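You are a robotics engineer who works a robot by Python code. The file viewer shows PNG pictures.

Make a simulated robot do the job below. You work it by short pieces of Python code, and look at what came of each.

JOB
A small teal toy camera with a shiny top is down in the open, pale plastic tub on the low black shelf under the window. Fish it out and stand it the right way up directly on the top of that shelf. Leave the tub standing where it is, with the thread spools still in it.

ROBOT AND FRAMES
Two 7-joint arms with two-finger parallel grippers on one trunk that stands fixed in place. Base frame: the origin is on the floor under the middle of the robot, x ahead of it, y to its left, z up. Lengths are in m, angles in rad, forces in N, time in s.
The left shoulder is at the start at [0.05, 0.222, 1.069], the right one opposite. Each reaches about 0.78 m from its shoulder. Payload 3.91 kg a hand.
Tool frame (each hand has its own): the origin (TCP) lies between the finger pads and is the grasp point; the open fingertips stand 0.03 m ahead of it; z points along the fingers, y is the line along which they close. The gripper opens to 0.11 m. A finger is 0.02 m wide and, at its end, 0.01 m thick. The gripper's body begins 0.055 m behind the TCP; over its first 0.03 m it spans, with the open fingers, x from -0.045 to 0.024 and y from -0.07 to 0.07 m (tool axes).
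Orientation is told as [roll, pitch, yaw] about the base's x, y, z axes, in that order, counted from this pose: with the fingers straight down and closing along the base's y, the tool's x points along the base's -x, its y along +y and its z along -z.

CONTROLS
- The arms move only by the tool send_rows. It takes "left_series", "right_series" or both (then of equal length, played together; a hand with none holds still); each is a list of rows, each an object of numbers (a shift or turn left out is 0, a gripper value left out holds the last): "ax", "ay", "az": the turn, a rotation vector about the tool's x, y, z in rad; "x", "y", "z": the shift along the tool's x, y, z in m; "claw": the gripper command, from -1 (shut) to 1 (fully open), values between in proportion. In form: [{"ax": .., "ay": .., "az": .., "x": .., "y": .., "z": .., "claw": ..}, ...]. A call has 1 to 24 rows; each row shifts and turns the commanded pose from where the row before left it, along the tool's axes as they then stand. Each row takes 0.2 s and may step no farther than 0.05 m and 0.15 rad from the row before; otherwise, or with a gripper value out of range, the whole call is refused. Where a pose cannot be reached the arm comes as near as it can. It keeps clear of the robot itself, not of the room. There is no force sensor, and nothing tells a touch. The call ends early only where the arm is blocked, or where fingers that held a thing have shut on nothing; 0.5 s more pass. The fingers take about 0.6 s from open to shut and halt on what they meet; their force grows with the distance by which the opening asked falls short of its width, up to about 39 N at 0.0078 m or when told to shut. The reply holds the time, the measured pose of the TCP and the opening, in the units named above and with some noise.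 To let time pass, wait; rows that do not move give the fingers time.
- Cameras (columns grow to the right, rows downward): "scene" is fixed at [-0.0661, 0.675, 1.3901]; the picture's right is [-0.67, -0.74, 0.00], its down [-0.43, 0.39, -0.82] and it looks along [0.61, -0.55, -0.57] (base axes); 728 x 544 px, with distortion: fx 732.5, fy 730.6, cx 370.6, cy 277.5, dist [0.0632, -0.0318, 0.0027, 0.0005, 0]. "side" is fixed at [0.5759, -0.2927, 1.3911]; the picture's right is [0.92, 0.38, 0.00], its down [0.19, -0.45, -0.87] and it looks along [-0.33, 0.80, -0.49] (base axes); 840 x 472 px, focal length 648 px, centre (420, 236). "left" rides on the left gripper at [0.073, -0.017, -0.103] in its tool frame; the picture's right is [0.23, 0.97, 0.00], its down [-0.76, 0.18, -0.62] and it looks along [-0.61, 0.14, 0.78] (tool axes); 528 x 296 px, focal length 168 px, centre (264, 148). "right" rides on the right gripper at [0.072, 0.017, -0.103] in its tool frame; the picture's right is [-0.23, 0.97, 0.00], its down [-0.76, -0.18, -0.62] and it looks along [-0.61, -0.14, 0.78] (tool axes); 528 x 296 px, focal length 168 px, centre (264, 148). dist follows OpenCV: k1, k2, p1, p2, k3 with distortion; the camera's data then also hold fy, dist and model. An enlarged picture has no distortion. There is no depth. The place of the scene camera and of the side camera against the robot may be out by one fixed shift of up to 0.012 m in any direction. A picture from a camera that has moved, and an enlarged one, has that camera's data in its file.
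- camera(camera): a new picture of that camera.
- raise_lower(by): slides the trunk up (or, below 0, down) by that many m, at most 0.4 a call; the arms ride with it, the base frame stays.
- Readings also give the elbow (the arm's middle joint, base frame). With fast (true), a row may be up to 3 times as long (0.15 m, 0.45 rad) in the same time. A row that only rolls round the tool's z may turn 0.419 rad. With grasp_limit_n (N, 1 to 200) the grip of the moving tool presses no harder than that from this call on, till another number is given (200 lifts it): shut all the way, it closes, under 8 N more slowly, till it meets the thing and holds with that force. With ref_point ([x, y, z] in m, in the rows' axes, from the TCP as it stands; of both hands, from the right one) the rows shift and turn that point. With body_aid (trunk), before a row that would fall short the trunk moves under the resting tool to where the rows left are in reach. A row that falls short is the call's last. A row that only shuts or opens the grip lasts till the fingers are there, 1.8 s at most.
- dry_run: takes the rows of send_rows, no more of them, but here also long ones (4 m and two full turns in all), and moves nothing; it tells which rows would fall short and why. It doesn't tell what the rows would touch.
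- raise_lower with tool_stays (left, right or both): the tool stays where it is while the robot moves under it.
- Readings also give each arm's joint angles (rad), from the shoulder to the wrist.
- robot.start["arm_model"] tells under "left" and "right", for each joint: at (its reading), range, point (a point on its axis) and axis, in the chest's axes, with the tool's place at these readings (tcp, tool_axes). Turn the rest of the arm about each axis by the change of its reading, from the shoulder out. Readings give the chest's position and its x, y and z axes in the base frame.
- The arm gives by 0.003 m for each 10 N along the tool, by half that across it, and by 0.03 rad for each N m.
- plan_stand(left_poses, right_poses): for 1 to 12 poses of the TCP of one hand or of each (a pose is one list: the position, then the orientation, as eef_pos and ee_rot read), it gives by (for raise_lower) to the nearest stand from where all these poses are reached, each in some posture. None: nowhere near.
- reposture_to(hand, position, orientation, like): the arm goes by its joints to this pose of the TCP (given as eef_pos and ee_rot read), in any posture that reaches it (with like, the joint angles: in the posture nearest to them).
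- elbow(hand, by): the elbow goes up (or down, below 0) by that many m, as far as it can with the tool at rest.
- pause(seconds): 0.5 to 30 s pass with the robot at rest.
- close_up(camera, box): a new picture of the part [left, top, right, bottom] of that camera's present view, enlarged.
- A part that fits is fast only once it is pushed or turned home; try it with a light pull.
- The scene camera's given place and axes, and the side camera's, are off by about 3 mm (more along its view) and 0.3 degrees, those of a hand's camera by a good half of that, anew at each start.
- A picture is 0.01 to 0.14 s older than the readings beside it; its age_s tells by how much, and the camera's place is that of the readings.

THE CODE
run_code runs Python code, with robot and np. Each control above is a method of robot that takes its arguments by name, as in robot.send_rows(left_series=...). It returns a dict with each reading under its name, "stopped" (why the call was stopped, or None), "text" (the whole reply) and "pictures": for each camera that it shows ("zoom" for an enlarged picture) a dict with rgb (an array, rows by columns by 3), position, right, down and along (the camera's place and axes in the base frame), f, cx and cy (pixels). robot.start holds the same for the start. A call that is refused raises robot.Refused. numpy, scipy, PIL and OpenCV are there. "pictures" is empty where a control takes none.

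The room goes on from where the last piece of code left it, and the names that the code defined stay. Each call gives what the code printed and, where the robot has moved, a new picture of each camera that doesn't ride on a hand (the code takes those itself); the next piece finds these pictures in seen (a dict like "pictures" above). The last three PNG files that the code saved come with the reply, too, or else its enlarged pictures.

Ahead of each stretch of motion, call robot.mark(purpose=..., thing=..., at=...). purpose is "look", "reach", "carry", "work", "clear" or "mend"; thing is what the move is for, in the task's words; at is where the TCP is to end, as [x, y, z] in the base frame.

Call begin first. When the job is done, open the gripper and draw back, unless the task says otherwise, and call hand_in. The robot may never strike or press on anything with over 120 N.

Request:
begin()

```text
The code runs in /workdir/runs/start0.
clock: 0.0
left_eef_pos: [0.3069, 0.4555, 1.0677]
left_ee_rot: [0.002, -0.002, 0.001]
left_grip_width: 0.1101
left_joint angles: [1.943, -0.216, 1.297, 1.803, 1.124, 1.81, 1.45]
left_elbow: [0.3217, 0.1756, 1.1806]
right_eef_pos: [0.3419, 0.0001, 1.093]
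right_ee_rot: [0.001, -0.002, 0.0]
right_grip_width: 0.11
right_joint angles: [2.145, 0.26, -1.501, 1.66, -0.991, 1.723, -1.677]
right_elbow: [0.2952, -0.2803, 1.2282]
trunk travel left (down, up): [-0.311, 0.172]
chest position: [-0.0004, -0.0003, 1.0689]
chest axes: [[1.0, 0.0004, 0.0], [-0.0004, 1.0, 0.0], [0.0, 0.0, 1.0]]
at 0 s; pictures: scene, side
```

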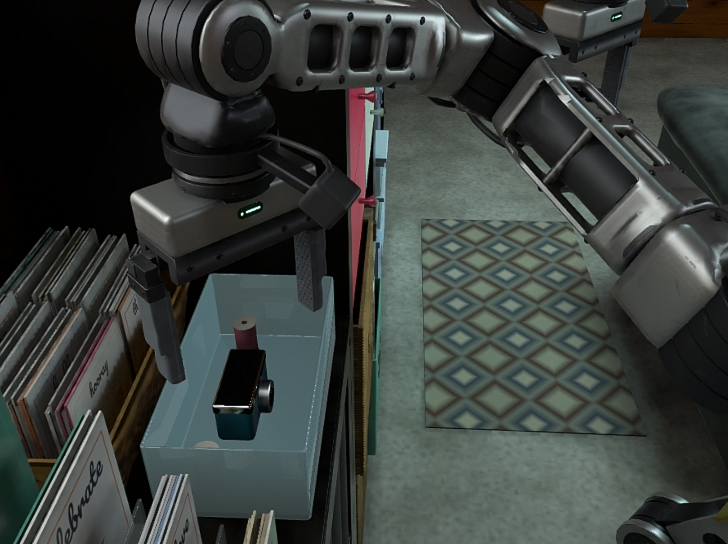

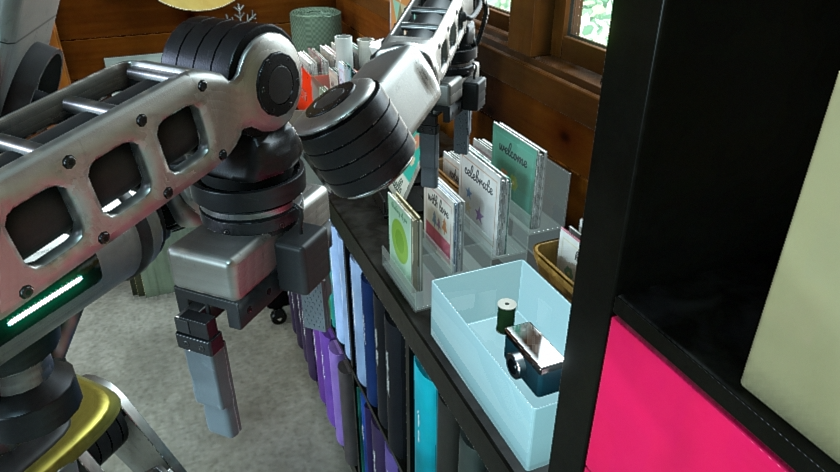

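```python
import numpy as np, cv2, json
from PIL import Image
print(robot.start.keys())
for k,v in robot.start.items():
    if k not in ('pictures','text'): print(k, v)
for k,p in robot.start['pictures'].items():
    print(k, {a:b for a,b in p.items() if a!='rgb'})
def save(p,name,scale=1):
    im=Image.fromarray(np.asarray(p['rgb']).astype(np.uint8))
    if scale!=1: im=im.resize((int(im.width*scale),int(im.height*scale)),Image.LANCZOS)
    im.save(name)
L0=robot.camera(camera='left')['pictures']['left']; save(L0,'l0.png',2.5)
R0=robot.camera(camera='right')['pictures']['right']; save(R0,'r0.png',2.5)
print({a:b for a,b in L0.items() if a!='rgb'})
print({a:b for a,b in R0.items() if a!='rgb'})
```

```text
dict_keys(['stopped', 'text', 'clock', 'left_eef_pos', 'left_ee_rot', 'left_grip_width', 'left_joint angles', 'left_elbow', 'right_eef_pos', 'right_ee_rot', 'right_grip_width', 'right_joint angles', 'right_elbow', 'trunk travel left (down, up)', 'chest position', 'chest axes', 'pictures', 'arm_model'])
stopped None
clock 0.0
left_eef_pos [0.3069, 0.4555, 1.0677]
left_ee_rot [0.002, -0.002, 0.001]
left_grip_width 0.1101
left_joint angles [1.943, -0.216, 1.297, 1.803, 1.124, 1.81, 1.45]
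left_elbow [0.3217, 0.1756, 1.1806]
right_eef_pos [0.3419, 0.0001, 1.093]
right_ee_rot [0.001, -0.002, 0.0]
right_grip_width 0.11
right_joint angles [2.145, 0.26, -1.501, 1.66, -0.991, 1.723, -1.677]
right_elbow [0.2952, -0.2803, 1.2282]
trunk travel left (down, up) [-0.311, 0.172]
chest position [-0.0004, -0.0003, 1.0689]
chest axes [[1.0, 0.0004, 0.0], [-0.0004, 1.0, 0.0], [0.0, 0.0, 1.0]]
arm_model {'left': {'at': [1.94273, -0.21694, 1.29643, 1.8038, 1.12486, 1.80921, 1.45002], 'range': [[-1.15192, 2.96706], [-0.40143, 2.56563], [-2.56563, 2.56563], [0.03491, 2.51327], [-2.86234, 2.86234], [-2.00713, 2.00713], [-3.00197, 3.00197]], 'point': [[0.05, 0.1578, 0.0], [0.05, 0.2222, 0.0], [0.1312, 0.203, 0.0317], [0.3226, 0.177, 0.1122], [0.3299, 0.266, 0.1424], [0.3068, 0.4548, 0.1888], [0.3069, 0.4549, 0.1338]], 'axis': [[0.0, -1.0, 0.0], [-0.3634, 0.0, 0.9316], [-0.9098, 0.2153, -0.3549], [-0.4041, -0.2645, 0.8756], [0.1179, -0.9644, -0.2369], [-0.9927, -0.1209, -0.002], [-0.0019, -0.0009, 1.0]], 'slides': [False, False, False, False, False, False, False], 'tcp': [0.3072, 0.455, -0.0012], 'tool_axes': [[-1.0, -0.0005, -0.0019], [-0.0005, 1.0, 0.0009], [0.0019, 0.0009, -1.0]]}, 'right': {'at': [2.14571, 0.26075, -1.50081, 1.66016, -0.9917, 1.72177, -1.67691], 'range': [[-1.15192, 2.96706], [-0.40143, 2.56563], [-2.56563, 2.56563], [0.03491, 2.51327], [-2.86234, 2.86234], [-2.00713, 2.00713], [-3.00197, 3.00197]], 'point': [[0.05, -0.1578, 0.0], [0.05, -0.2222, 0.0], [0.1224, -0.2453, 0.0469], [0.2949, -0.2797, 0.1603], [0.321, -0.1925, 0.185], [0.3415, 0.0, 0.2146], [0.3415, 0.0, 0.1596]], 'axis': [[0.0, -1.0, 0.0], [0.5438, 0.0, -0.8392], [0.8109, -0.2578, 0.5254], [-0.5576, -0.0675, 0.8274], [0.1047, 0.983, 0.1508], [-0.9944, 0.106, 0.0], [0.0001, 0.0004, -1.0]], 'slides':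 [False, False, False, False, False, False, False], 'tcp': [0.3415, 0.0001, 0.0246], 'tool_axes': [[-1.0, 0.0001, -0.0001], [0.0001, 1.0, 0.0004], [0.0001, 0.0004, -1.0]]}}
scene {'position': array([-0.0661,  0.675 ,  1.3901]), 'right': array([-0.6729, -0.7397,  0.    ]), 'down': array([-0.4251,  0.3866, -0.8184]), 'along': array([ 0.6054, -0.5507, -0.5746]), 'f': 732.5, 'cx': 370.6, 'cy': 277.5, 'fy': 730.6, 'dist': array([ 0.0632, -0.0318,  0.0027,  0.0005,  0.    ]), 'model': 'radial', 'age_s': 0.046}
right {'position': array([0.27  , 0.0189, 1.1967]), 'right': array([2.268e-01, 9.739e-01, 4.000e-04]), 'down': array([ 0.7613, -0.1776,  0.6236]), 'along': array([ 0.6074, -0.1411, -0.7818]), 'f': 168.0, 'cx': 264.0, 'cy': 148.0, 'age_s': 0.036}
left {'position': array([0.2343, 0.4384, 1.1709]), 'right': array([-2.284e-01,  9.735e-01, -2.000e-04]), 'down': array([0.7592, 0.1782, 0.626 ]), 'along': array([ 0.6094,  0.1428, -0.7798]), 'f': 168.0, 'cx': 264.0, 'cy': 148.0, 'age_s': 0.042}
side {'position': array([ 0.5759, -0.2927,  1.3911]), 'right': array([0.9233, 0.3841, 0.    ]), 'down': array([ 0.1889, -0.454 , -0.8707]), 'along': array([-0.3344,  0.804 , -0.4917]), 'f': 648.4, 'cx': 420.0, 'cy': 236.0, 'age_s': 0.022}
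{'position': array([0.2343, 0.4384, 1.1709]), 'right': array([-2.284e-01,  9.735e-01, -2.000e-04]), 'down': array([0.7592, 0.1782, 0.626 ]), 'along': array([ 0.6094,  0.1428, -0.7798]), 'f': 168.0, 'cx': 264.0, 'cy': 148.0, 'age_s': 0.042}
{'position': array([0.27  , 0.0189, 1.1967]), 'right': array([2.268e-01, 9.739e-01, 4.000e-04]), 'down': array([ 0.7613, -0.1776,  0.6236]), 'along': array([ 0.6074, -0.1411, -0.7818]), 'f': 168.0, 'cx': 264.0, 'cy': 148.0, 'age_s': 0.036}
at 0 s; pictures: l0.png, r0.png
```

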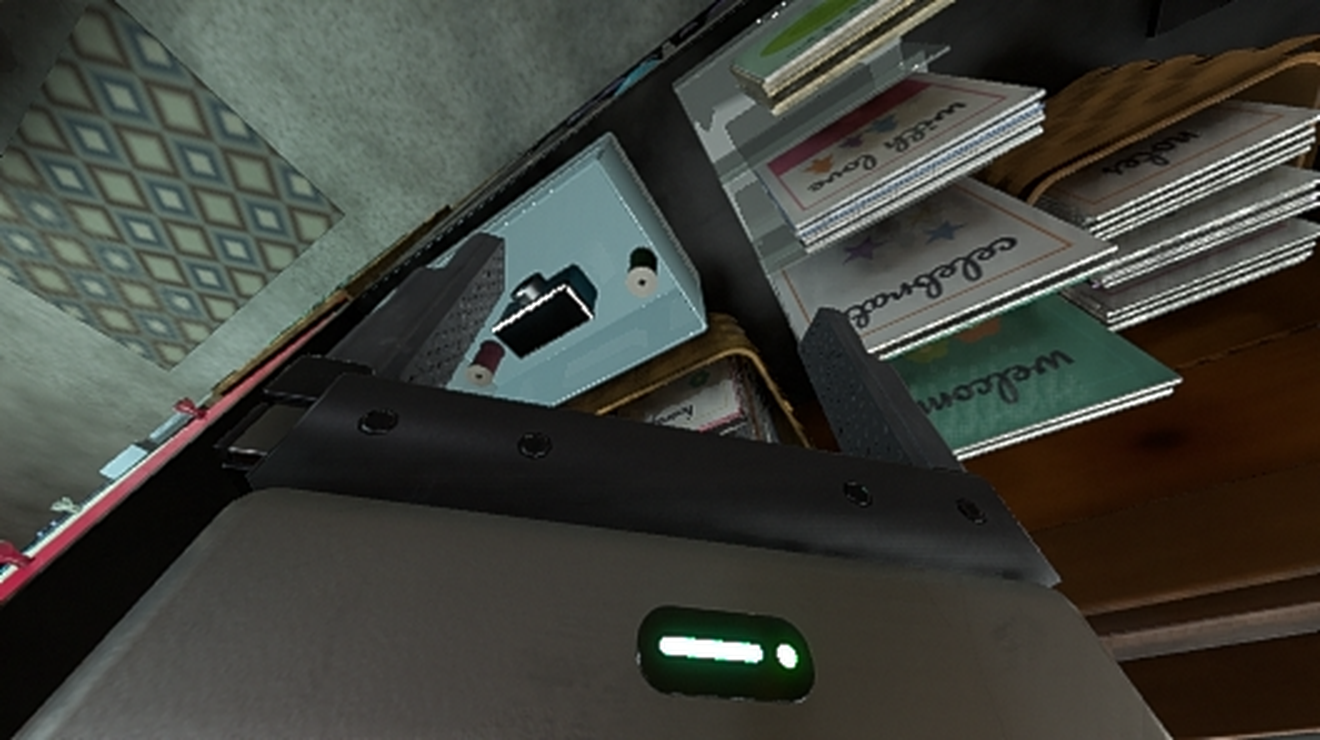

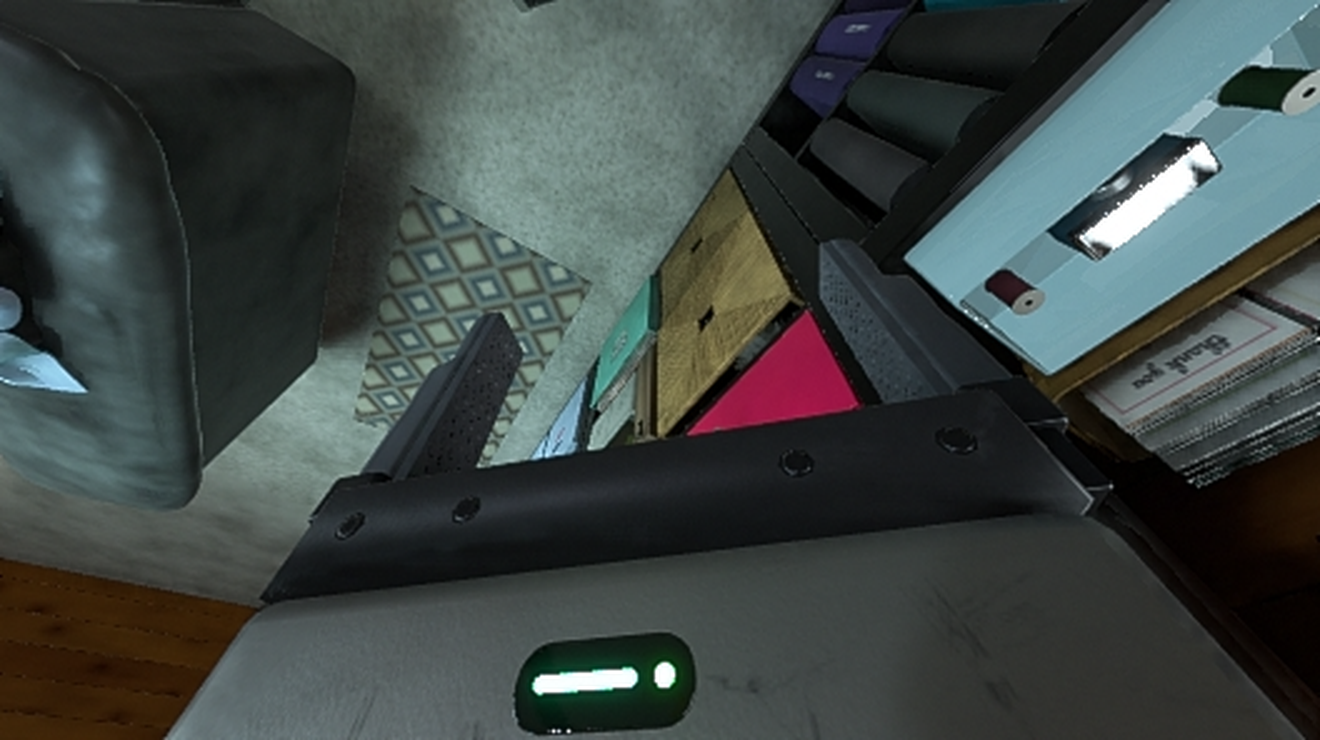

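```python
S0=robot.start['pictures']['scene']; D0=robot.start['pictures']['side']
def cu(cam,box,name,scale=1):
    p=robot.close_up(camera=cam,box=box)['pictures']['zoom']
    save(p,name,scale); print(name,p['rgb'].shape,{a:b for a,b in p.items() if a!='rgb'})
    return p
Z1=cu('scene',[120,250,400,544],'z1.png',1.5)
Z2=cu('side',[400,240,620,472],'z2.png',1.5)
Z3=cu('left',[150,20,350,190],'z3.png',2.5)
```

```text
z1.png (543, 728, 3) {'position': array([-0.0661,  0.675 ,  1.3901]), 'right': array([-0.6729, -0.7397,  0.    ]), 'down': array([-0.4251,  0.3866, -0.8184]), 'along': array([ 0.6054, -0.5507, -0.5746]), 'f': 1361.9, 'cx': 568.2, 'cy': 51.3, 'age_s': 0.046}
z2.png (472, 840, 3) {'position': array([ 0.5759, -0.2927,  1.3911]), 'right': array([0.9233, 0.3841, 0.    ]), 'down': array([ 0.1889, -0.454 , -0.8707]), 'along': array([-0.3344,  0.804 , -0.4917]), 'f': 1319.2, 'cx': 236.9, 'cy': -8.1, 'age_s': 0.022}
z3.png (296, 528, 3) {'position': array([0.2343, 0.4384, 1.1709]), 'right': array([-2.284e-01,  9.735e-01, -2.000e-04]), 'down': array([0.7592, 0.1782, 0.626 ]), 'along': array([ 0.6094,  0.1428, -0.7798]), 'f': 292.5, 'cx': 288.4, 'cy': 222.9, 'age_s': 0.042}
at 0 s; pictures: z1.png, z2.png, z3.png
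```

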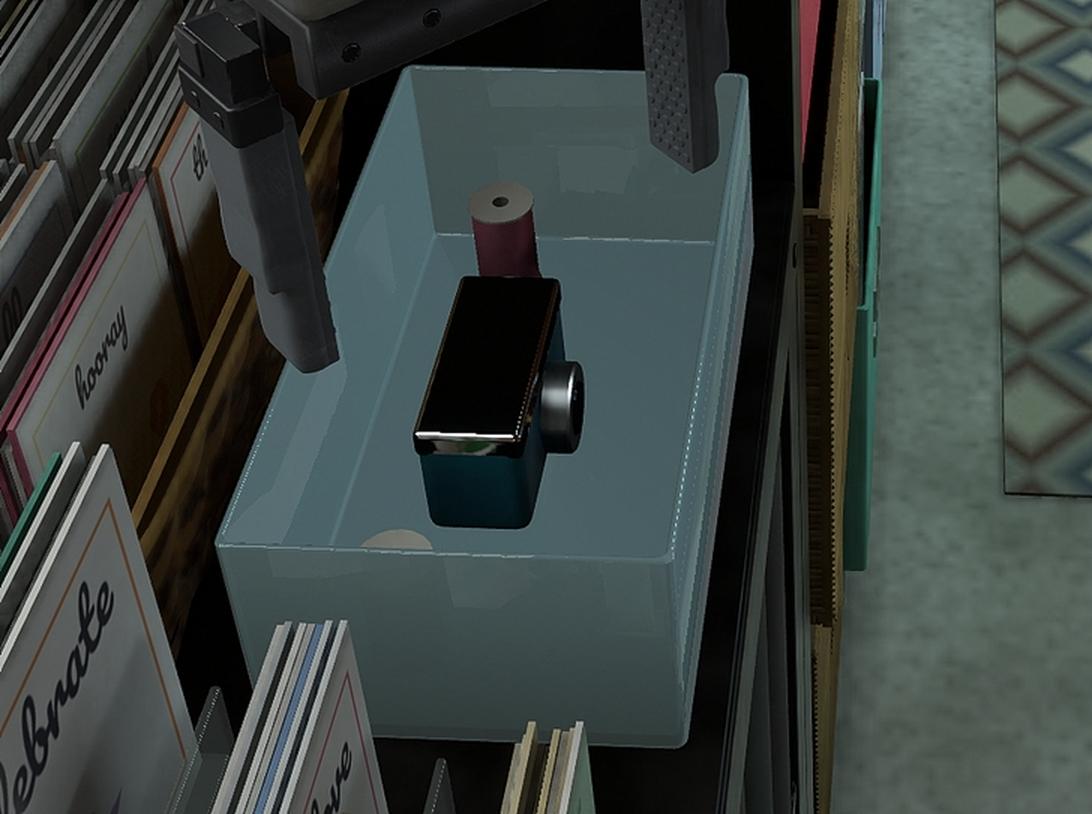

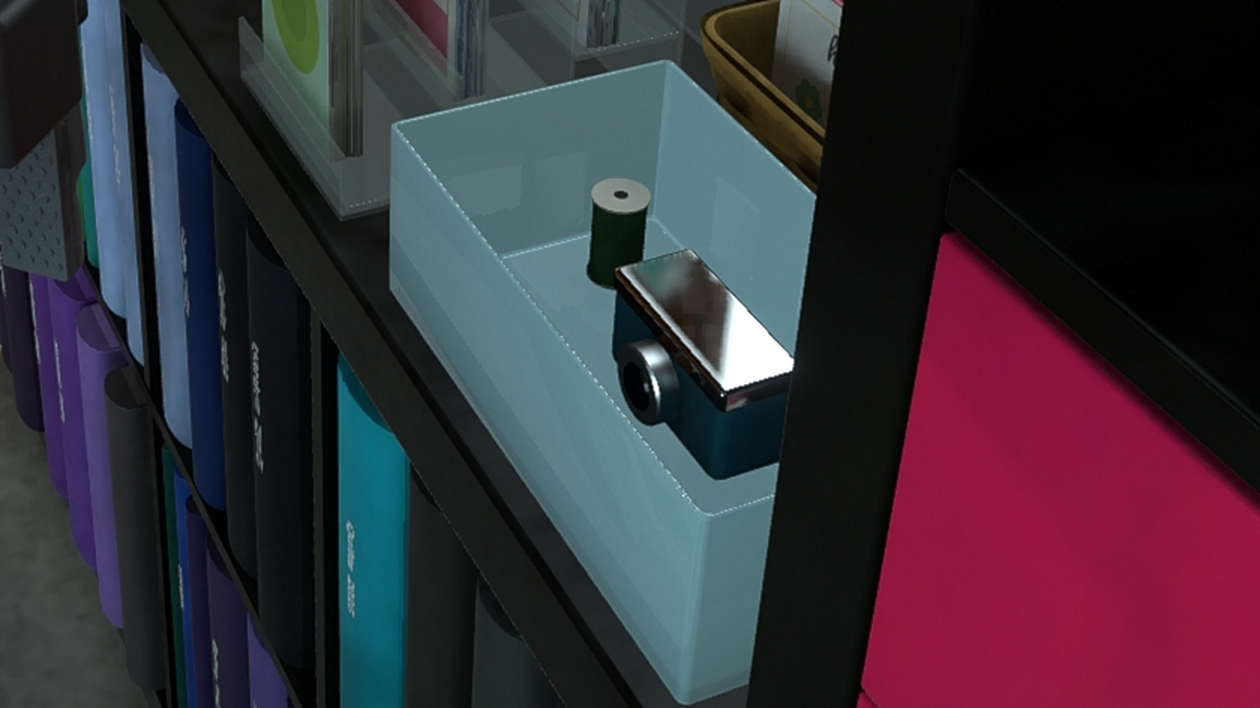

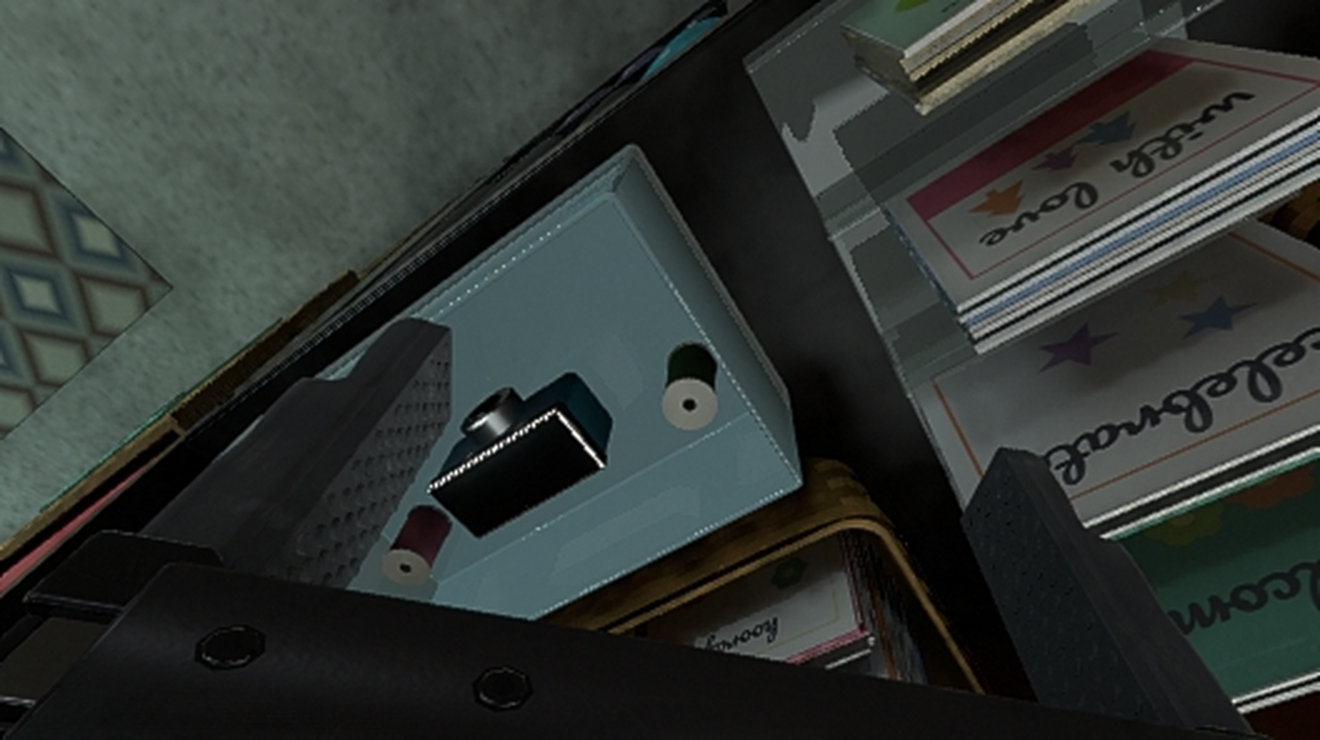

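```python
def ray(p,u,v,s=1):
    u=u/s; v=v/s
    fy=p.get('fy',p['f'])
    if 'dist' in p and p['dist'] is not None:
        K=np.array([[p['f'],0,p['cx']],[0,fy,p['cy']],[0,0,1]])
        x,y=cv2.undistortPoints(np.array([[[u,v]]],float),K,np.array(p['dist'],float))[0,0]
    else:
        x,y=(u-p['cx'])/p['f'],(v-p['cy'])/fy
    d=np.array(p['along'])+x*np.array(p['right'])+y*np.array(p['down'])
    return np.array(p['position']),d/np.linalg.norm(d)
def tri(*rs):
    A=np.zeros((3,3));b=np.zeros(3)
    for o,d in rs:
        M=np.eye(3)-np.outer(d,d);A+=M;b+=M@o
    x=np.linalg.solve(A,b)
    return x.round(4),[round(float(np.linalg.norm(np.cross(x-o,d))),4) for o,d in rs]
def onz(r,z):
    o,d=r; return (o+d*(z-o[2])/d[2]).round(4)
def proj(p,X,s=1):
    X=np.atleast_2d(X)-np.array(p['position'])
    z=X@np.array(p['along']); x=X@np.array(p['right'])/z; y=X@np.array(p['down'])/z
    if 'dist' in p:
        k1,k2,p1,p2,k3=p['dist']; r2=x*x+y*y; k=1+k1*r2+k2*r2*r2+k3*r2**3
        x,y=x*k+2*p1*x*y+p2*(r2+2*x*x), y*k+p1*(r2+2*y*y)+2*p2*x*y
    return np.stack([x*p['f']+p['cx'],y*p.get('fy',p['f'])+p['cy']],1)*s
pts={
'cam NL':[ray(Z1,415,435,1.5),ray(Z2,692,250,1.5),ray(Z3,606,466,2.5)],
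'cam NR':[ray(Z1,524,440,1.5),ray(Z2,616,268,1.5),ray(Z3,556,409,2.5)],
'cam FR':[ray(Z1,560,280,1.5),ray(Z2,726,393,1.5),ray(Z3,430,489,2.5)],
'cam FL':[ray(Z1,462,277,1.5),ray(Z3,480,538,2.5)],
'tub NL':[ray(Z1,217,544,1.5),ray(Z2,668,60,1.5),ray(Z3,802,485,2.5)],
'tub NR':[ray(Z1,672,560,1.5),ray(Z2,394,123,1.5),ray(Z3,631,147,2.5)],
'tub FR':[ray(Z1,746,75,1.5),ray(Z2,706,515,1.5)],
'tub NRb':[ray(Z1,684,746,1.5),ray(Z2,392,290,1.5)],
'green':[ray(Z2,620,194,1.5),ray(Z3,689,404,2.5),ray(R0,1310,91,2.5)],
'red':[ray(Z1,500,202,1.5),ray(Z3,405,567,2.5),ray(R0,1028,301,2.5)],
}
for k,v in pts.items(): print(k,*tri(*v))
Z4=cu('side',[260,0,620,320],'z4.png',1.6)
Z5=cu('left',[260,0,528,160],'z5.png',2.5)
```

```text
cam NL [0.4408 0.4285 0.8498] [0.0025, 0.0007, 0.0023]
cam NR [0.4128 0.4007 0.8507] [0.002, 0.0007, 0.0022]
cam FR [0.4765 0.3394 0.8498] [0.001, 0.0004, 0.0014]
cam FL [0.5111 0.3636 0.842 ] [0.0019, 0.0019]
tub NL [0.4039 0.5193 0.8898] [0.0034, 0.0019, 0.0031]
tub NR [0.2952 0.4196 0.8895] [0.0052, 0.004, 0.0081]
tub FR [0.4926 0.2279 0.8897] [0.0002, 0.0002]
tub NRb [0.3013 0.4175 0.7942] [0.0016, 0.0016]
green [0.4    0.4594 0.8458] [0.0035, 0.0019, 0.0048]
red [0.5472 0.3204 0.8371] [0.0022, 0.0022, 0.0001]
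z4.png (472, 840, 3) {'position': array([ 0.5759, -0.2927,  1.3911]), 'right': array([0.9233, 0.3841, 0.    ]), 'down': array([ 0.1889, -0.454 , -0.8707]), 'along': array([-0.3344,  0.804 , -0.4917]), 'f': 956.4, 'cx': 390.5, 'cy': 348.1, 'age_s': 0.022}
z5.png (296, 528, 3) {'position': array([0.2343, 0.4384, 1.1709]), 'right': array([-2.284e-01,  9.735e-01, -2.000e-04]), 'down': array([0.7592, 0.1782, 0.626 ]), 'along': array([ 0.6094,  0.1428, -0.7798]), 'f': 310.8, 'cx': 39.6, 'cy': 273.8, 'age_s': 0.042}
at 0 s; pictures: z4.png, z5.png
```

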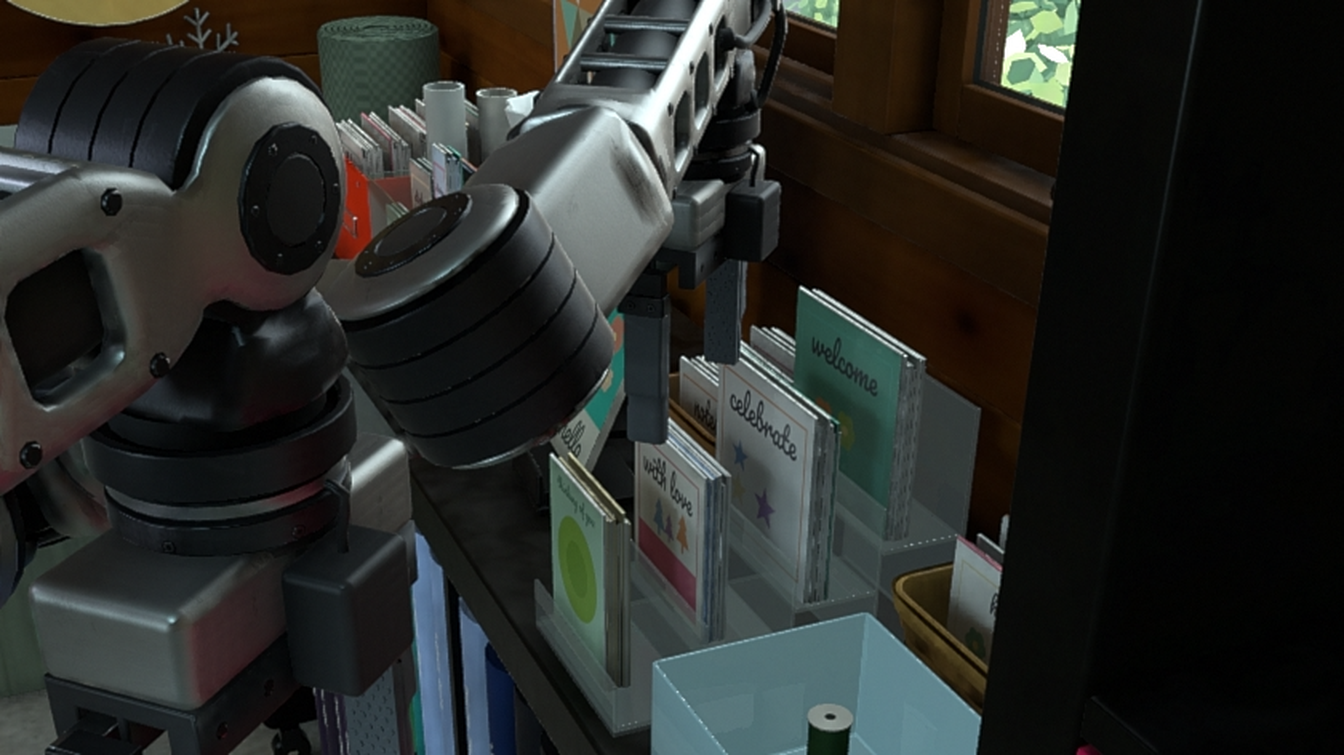

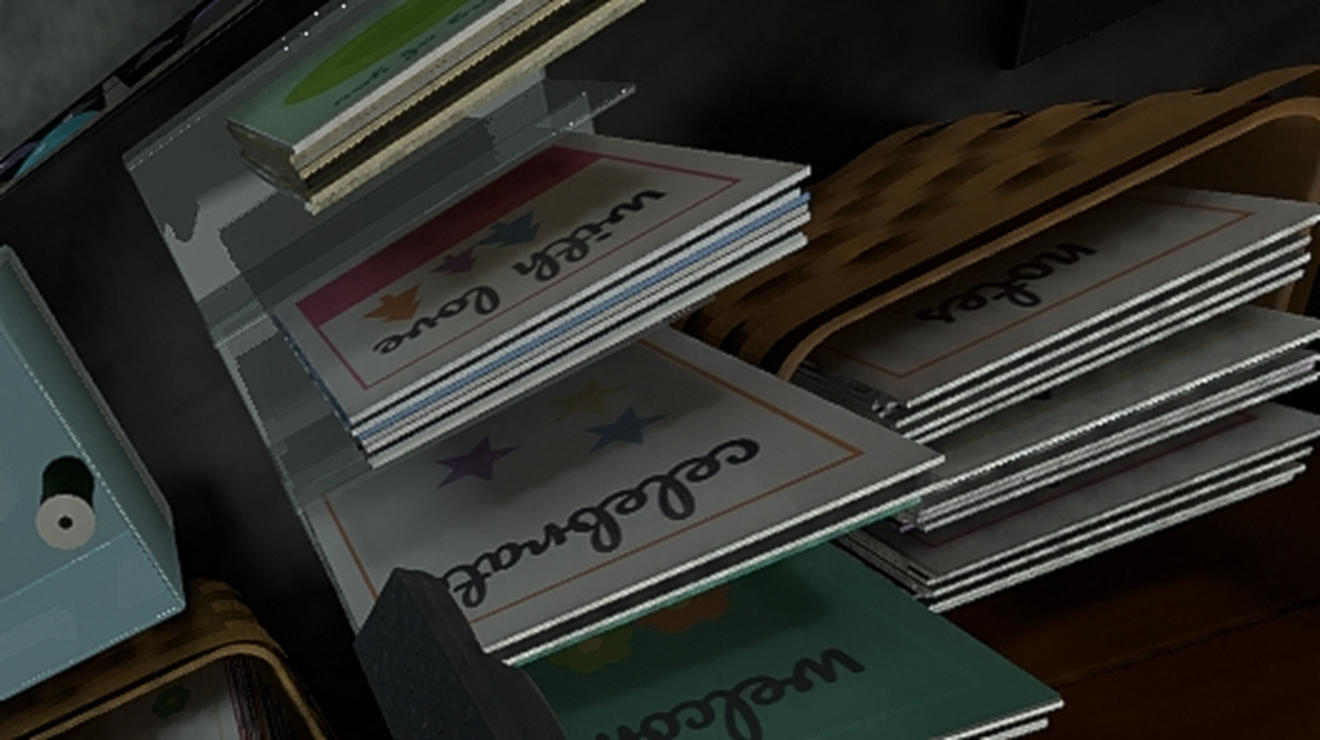

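```python
def gam(rgb,g=0.55): return (255*(np.asarray(rgb)/255.)**g).astype(np.uint8)
Z6=cu('side',[310,150,470,330],'z6.png',1.6)
Z7=cu('left',[330,0,528,80],'z7.png',2.5)
Image.fromarray(gam(Z6['rgb'])).resize((1344,755),Image.LANCZOS).save('z6.png')
Image.fromarray(gam(L0['rgb'])).resize((1584,888),Image.LANCZOS).save('l0g.png')
def ortho(p,z,x0=-0.2,x1=0.7,y0=0.15,y1=1.05,res=0.0013):
    xs=np.arange(x0,x1,res); ys=np.arange(y1,y0,-res)
    X,Y=np.meshgrid(xs,ys)
    P=np.stack([X.ravel(),Y.ravel(),np.full(X.size,z)],1)
    uv=proj(p,P).astype(np.float32)
    dep=(P-p['position'])@p['along']; uv[dep<0.05]=-1
    im=cv2.remap(gam(p['rgb']),uv[:,0].reshape(X.shape),uv[:,1].reshape(X.shape),cv2.INTER_CUBIC)
    for x in np.arange(np.ceil(x0*10)/10,x1,0.1):
        c=int((x-x0)/res); cv2.line(im,(c,0),(c,im.shape[0]),(255,255,0),1); cv2.putText(im,'%.1f'%x,(c+2,12),0,0.4,(255,255,0))
    for y in np.arange(np.ceil(y0*10)/10,y1,0.1):
        r=int((y1-y)/res); cv2.line(im,(0,r),(im.shape[1],r),(255,255,0),1); cv2.putText(im,'%.1f'%y,(2,r-2),0,0.4,(255,255,0))
    return im
Image.fromarray(np.hstack([ortho(L0,0.79),ortho(D0,0.79)])).save('o.png')
```

```text
z6.png (472, 840, 3) {'position': array([ 0.5759, -0.2927,  1.3911]), 'right': array([0.9233, 0.3841, 0.    ]), 'down': array([ 0.1889, -0.454 , -0.8707]), 'along': array([-0.3344,  0.804 , -0.4917]), 'f': 1700.3, 'cx': 498.7, 'cy': 225.5, 'age_s': 0.022}
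z7.png (296, 528, 3) {'position': array([0.2343, 0.4384, 1.1709]), 'right': array([-2.284e-01,  9.735e-01, -2.000e-04]), 'down': array([0.7592, 0.1782, 0.626 ]), 'along': array([ 0.6094,  0.1428, -0.7798]), 'f': 448.0, 'cx': -176.0, 'cy': 394.7, 'age_s': 0.042}
at 0 s; pictures: z6.png, l0g.png, o.png
```

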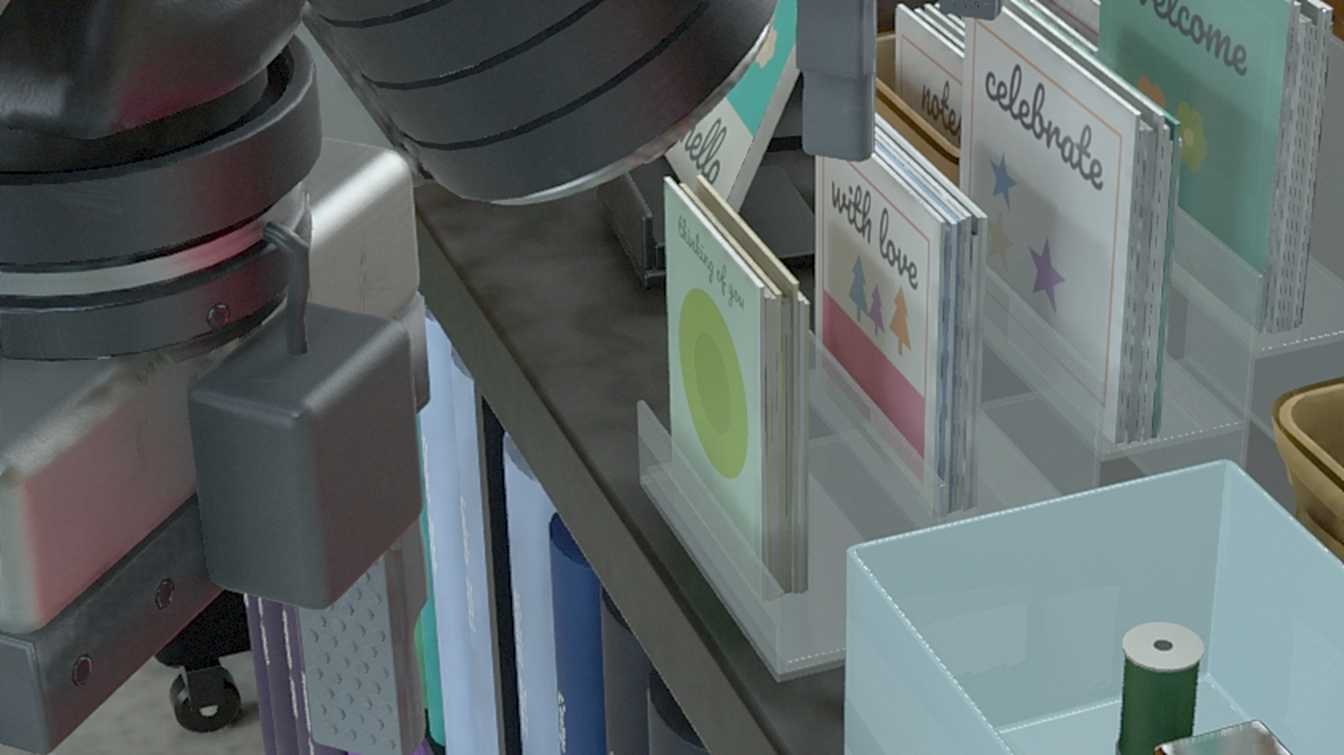

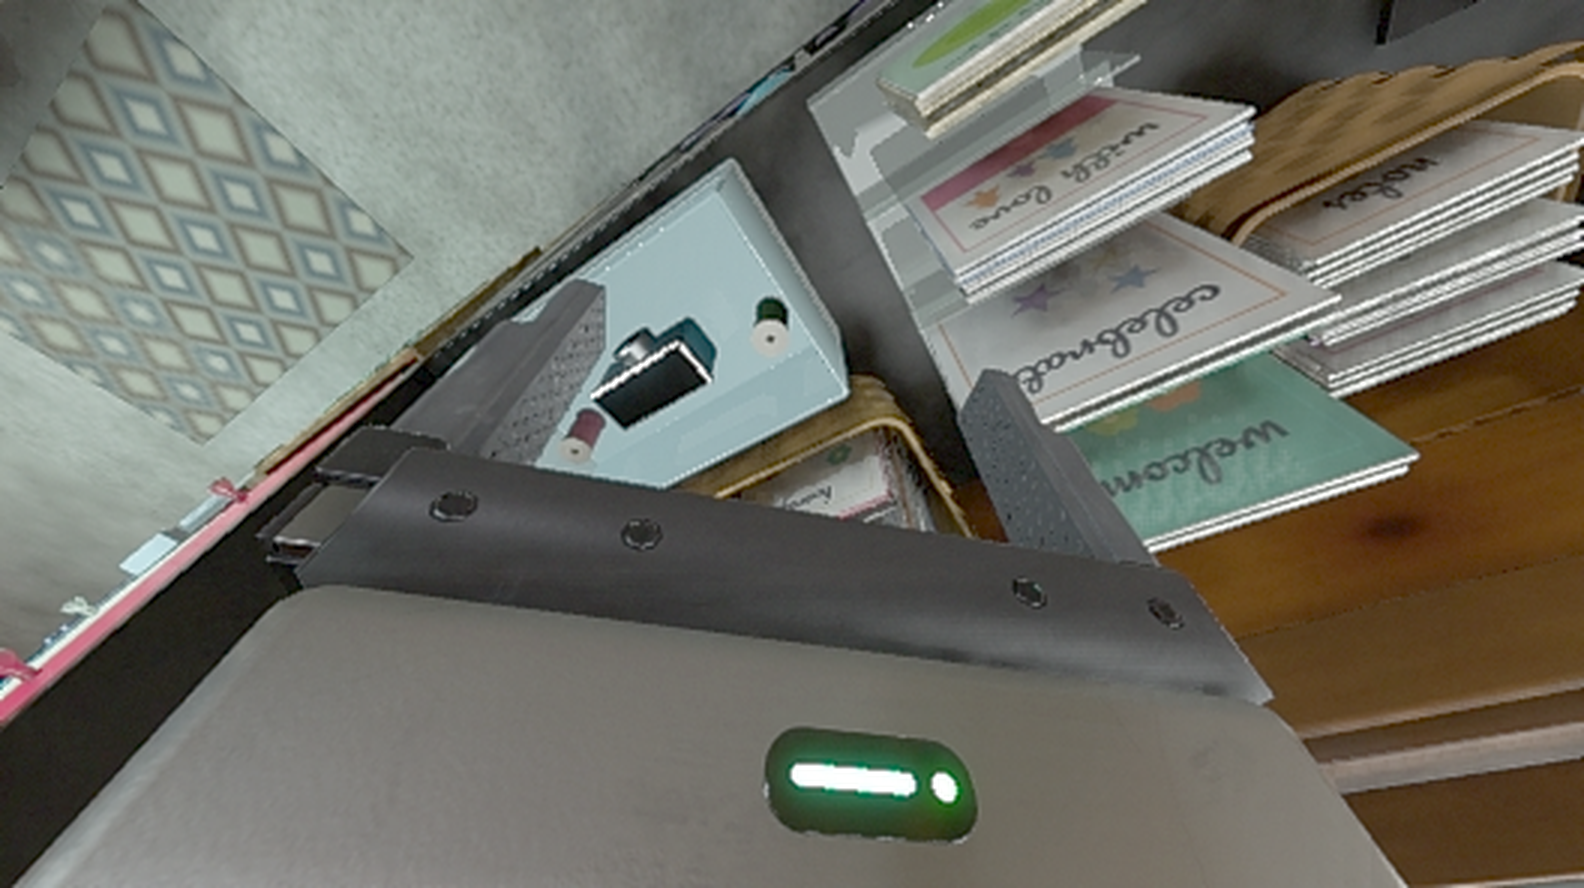

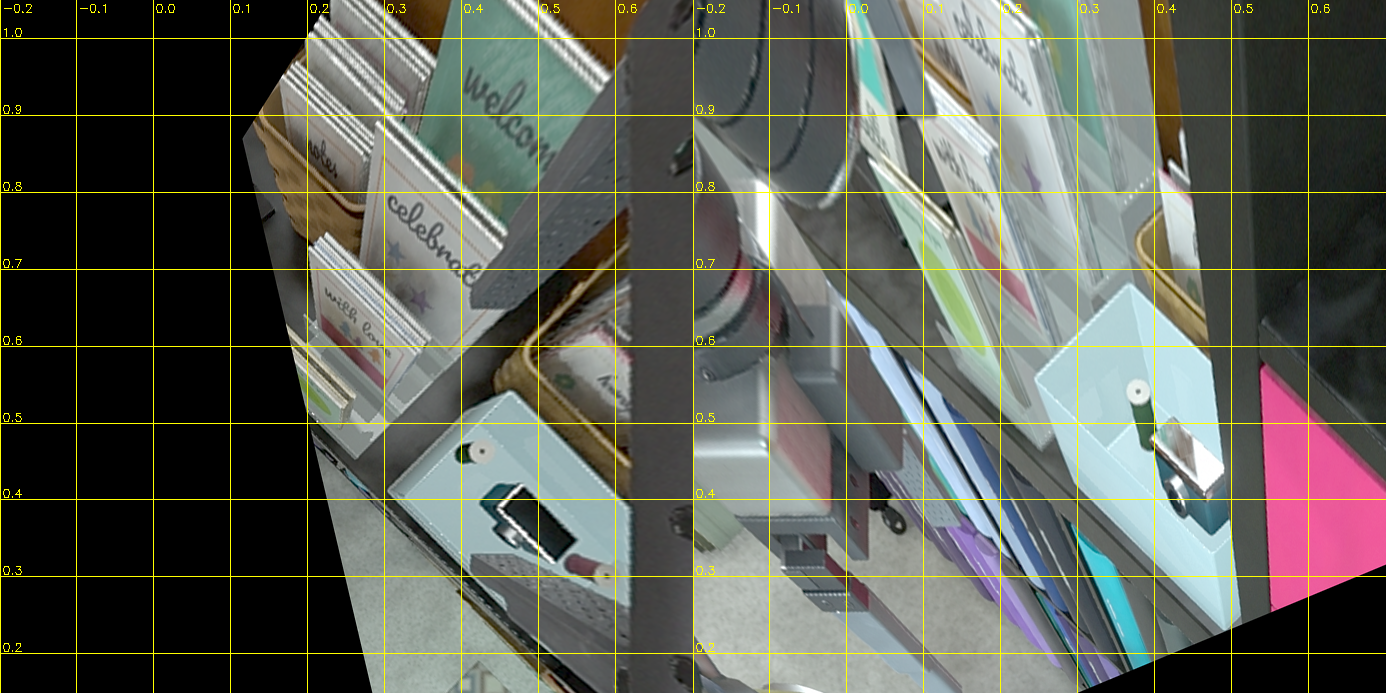

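```python
def cug(cam,box,name,scale,g=0.6):
    p=robot.close_up(camera=cam,box=box)['pictures']['zoom']
    im=Image.fromarray(gam(p['rgb'],g)); im.resize((int(im.width*scale),int(im.height*scale)),Image.LANCZOS).save(name)
    print(name,p['f'],p['cx'],p['cy'])
    return p
A1=cug('left',[180,97,270,157],'a1.png',2.5)
A2=cug('right',[392,50,500,128],'a2.png',2.5)
A3=cug('side',[480,292,580,402],'a3.png',1.6)
```

```text
a1.png 828.9 456.4 251.6
a2.png 637.6 -426.7 371.9
a3.png 2782.2 -52.0 -240.3
at 0 s; pictures: a1.png, a2.png, a3.png
```

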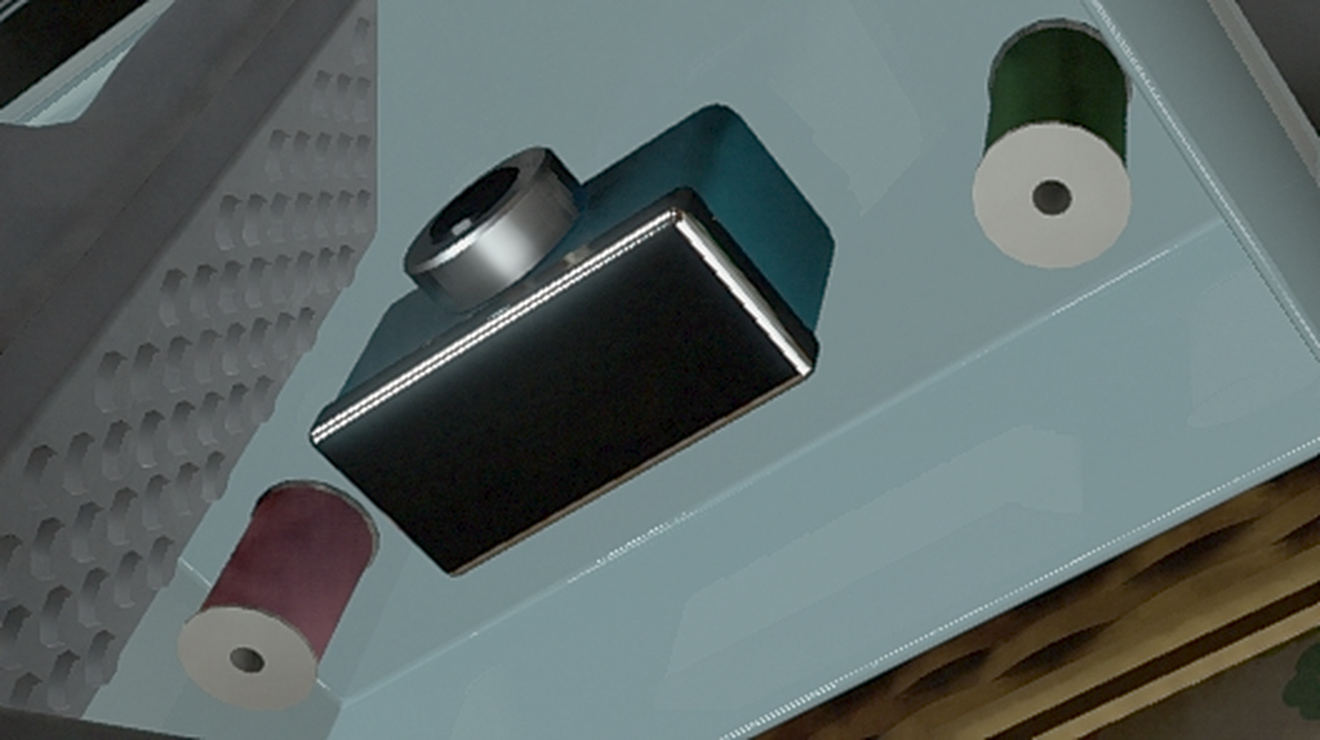

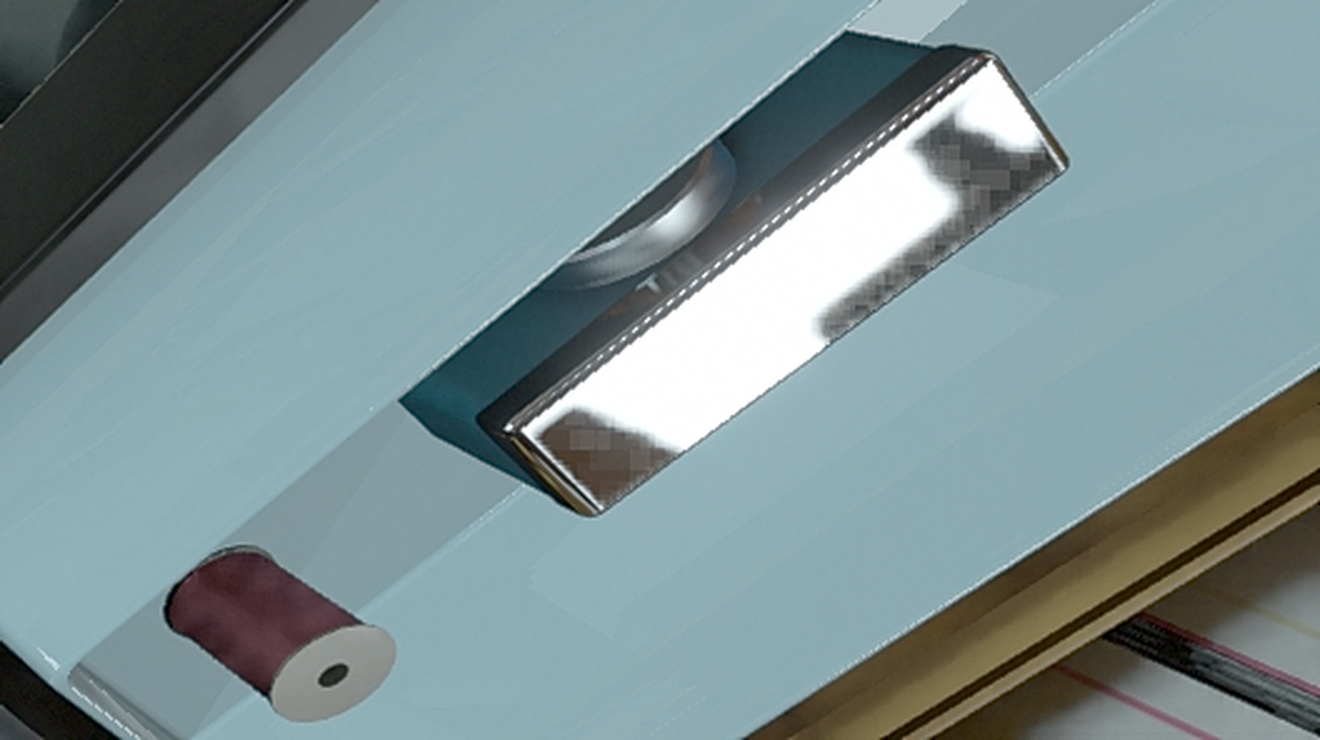

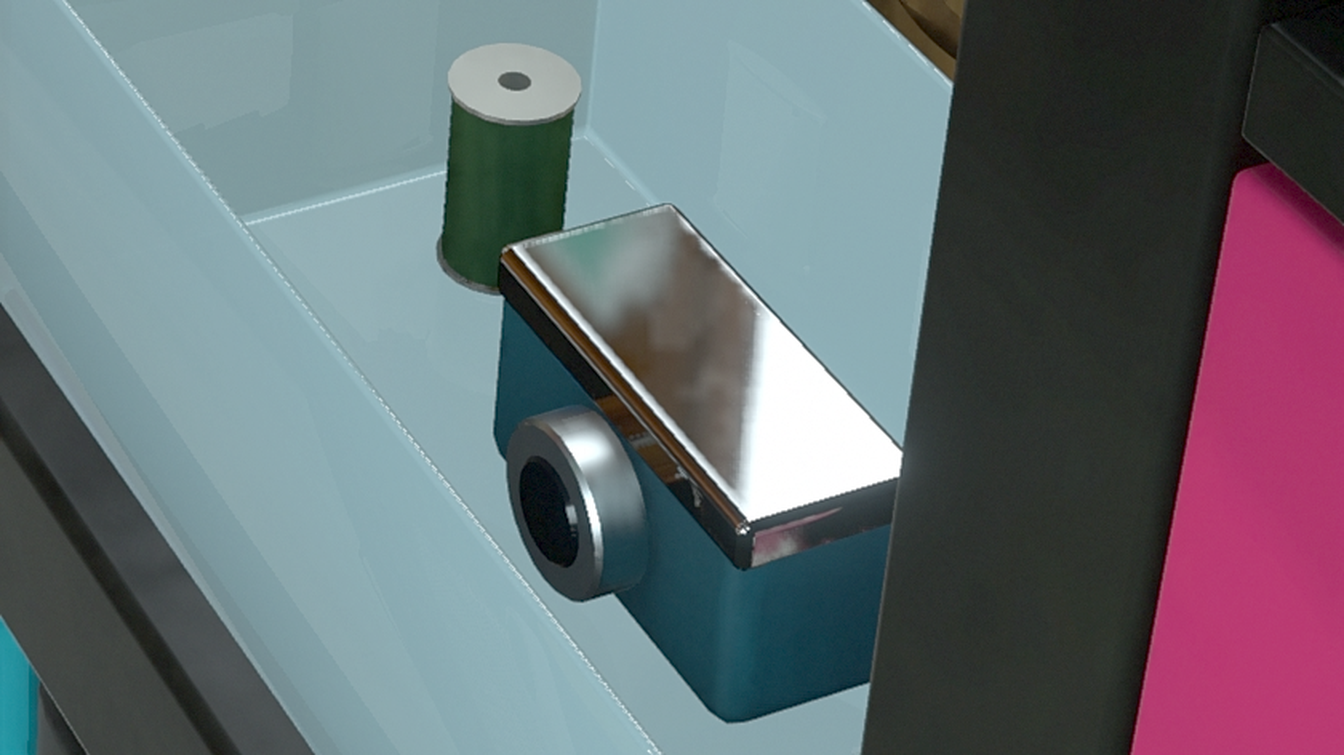

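```python
P={
'NR':[ray(A1,677,212,2.5),ray(A2,989,53,2.5),ray(A3,506,249,1.6)],
'NL':[ray(A1,812,374,2.5),ray(A2,1069,165,2.5),ray(A3,672,204,1.6)],
'FR':[ray(A1,312,438,2.5),ray(A2,507,432,2.5),ray(A3,744,528,1.6)],
'FL':[ray(A1,452,577,2.5),ray(A2,596,517,2.5)],
'red':[ray(A1,247,660,2.5),ray(A2,333,675,2.5)],
'green':[ray(A1,1052,197,2.5),ray(R0,1310,91,2.5),ray(A3,514,81,1.6)],
}
C={}
for k,v in P.items():
    C[k]=tri(*v[:2])[0]; print(k,*tri(*v[:2]),'| all',*tri(*v))
ctr=(C['NR']+C['NL']+C['FR']+C['FL'])/4
e=(C['FR']+C['FL']-C['NR']-C['NL'])/2; f=(C['NL']+C['FL']-C['NR']-C['FR'])/2
print(ctr,np.linalg.norm(e),np.degrees(np.arctan2(e[1],e[0])),np.linalg.norm(f),np.degrees(np.arctan2(f[1],f[0])))
print('lens',tri(ray(A1,474,205,2.5),ray(A3,548,510,1.6)))
print('bottom NR',tri(ray(A1,718,100,2.5),ray(A3,496,452,1.6)))
print('stand near front',tri(ray(Z5,124,160,2.5),ray(Z6,781,678,1.6)))
for z in (0.785,0.79,0.795):
  print(z)
  for n,(u,v) in dict(standNF=(781,680),standFF=(640,480),easelNF=(645,287),easelFF=(600,205),edge1=(425,222),edge2=(810,755),edge3=(600,465)).items():
    print('  ',n,onz(ray(Z6,u,v,1.6),z))
print('card1 top near',tri(ray(Z6,762,285,1.6),ray(Z5,293,148,2.5)))
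print('card2 top near',tri(ray(Z6,943,222,1.6),ray(Z5,351,423,2.5)),'far',tri(ray(Z4,638,405,1.6),ray(Z5,808,168,2.5)))
print('card3 top near',tri(ray(Z6,1138,112,1.6),ray(Z5,485,650,2.5)))
print('card4 top far',tri(ray(Z4,799,287,1.6),ray(Z5,1062,703,2.5)))
B1=cug('side',[350,185,430,290],'b1.png',1.6,0.5)
B2=cug('left',[340,0,528,70],'b2.png',2.5,0.5)
```

```text
NR [0.4193 0.3984 0.844 ] [0.0015, 0.0015] | all [0.4159 0.3975 0.8499] [0.002, 0.0046, 0.0035]
NL [0.4467 0.4257 0.844 ] [0.0014, 0.0014] | all [0.4426 0.4242 0.8501] [0.002, 0.0047, 0.0035]
FR [0.4832 0.3353 0.843 ] [0.0016, 0.0016] | all [0.4785 0.3351 0.8494] [0.0025, 0.0051, 0.0038]
FL [0.5101 0.3622 0.8441] [0.0015, 0.0015] | all [0.5101 0.3622 0.8441] [0.0015, 0.0015]
red [0.5466 0.3198 0.8386] [0.0014, 0.0014] | all [0.5466 0.3198 0.8386] [0.0014, 0.0014]
green [0.4039 0.4619 0.8391] [0.0014, 0.0014] | all [0.4003 0.4598 0.8454] [0.0018, 0.0046, 0.0034]
[0.464825 0.3804   0.843775] 0.08976867493730764 -44.84203645513291 0.03836450182134522 44.94719284489436
lens (array([0.4354, 0.3594, 0.8246]), [0.0002, 0.0002])
bottom NR (array([0.4154, 0.3985, 0.8021]), [0.0003, 0.0003])
stand near front (array([0.2604, 0.4542, 0.8   ]), [0.0017, 0.0017])
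0.785
   standNF [0.2514 0.4711 0.785 ]
   standFF [0.1415 0.5787 0.785 ]
   easelNF [0.0691 0.7364 0.785 ]
   easelFF [0.0102 0.8075 0.785 ]
   edge1 [-0.0618  0.7568  0.785 ]
   edge2 [0.2787 0.4331 0.785 ]
   edge3 [0.1207 0.5831 0.785 ]
0.79
   standNF [0.254  0.4648 0.79  ]
   standFF [0.1451 0.5716 0.79  ]
   easelNF [0.0732 0.7279 0.79  ]
   easelFF [0.0149 0.7985 0.79  ]
   edge1 [-0.0565  0.7482  0.79  ]
   edge2 [0.2812 0.4271 0.79  ]
   edge3 [0.1244 0.5759 0.79  ]
0.795
   standNF [0.2567 0.4585 0.795 ]
   standFF [0.1487 0.5644 0.795 ]
   easelNF [0.0774 0.7194 0.795 ]
   easelFF [0.0195 0.7894 0.795 ]
   edge1 [-0.0513  0.7395  0.795 ]
   edge2 [0.2836 0.4212 0.795 ]
   edge3 [0.1282 0.5686 0.795 ]
card1 top near (array([0.2387, 0.4875, 0.9421]), [0.001, 0.001])
card2 top near (array([0.293 , 0.5223, 0.9614]), [0.0006, 0.0006]) far (array([0.2173, 0.5917, 0.9704]), [0.0005, 0.0005])
card3 top near (array([0.3428, 0.5829, 0.9852]), [0.0023, 0.0023])
card4 top far (array([0.2979, 0.6868, 1.0324]), [0.0018, 0.0018])
b1.png 2914.7 554.9 229.3
b2.png 471.9 -213.4 415.7
at 0 s; pictures: b1.png, b2.png
```

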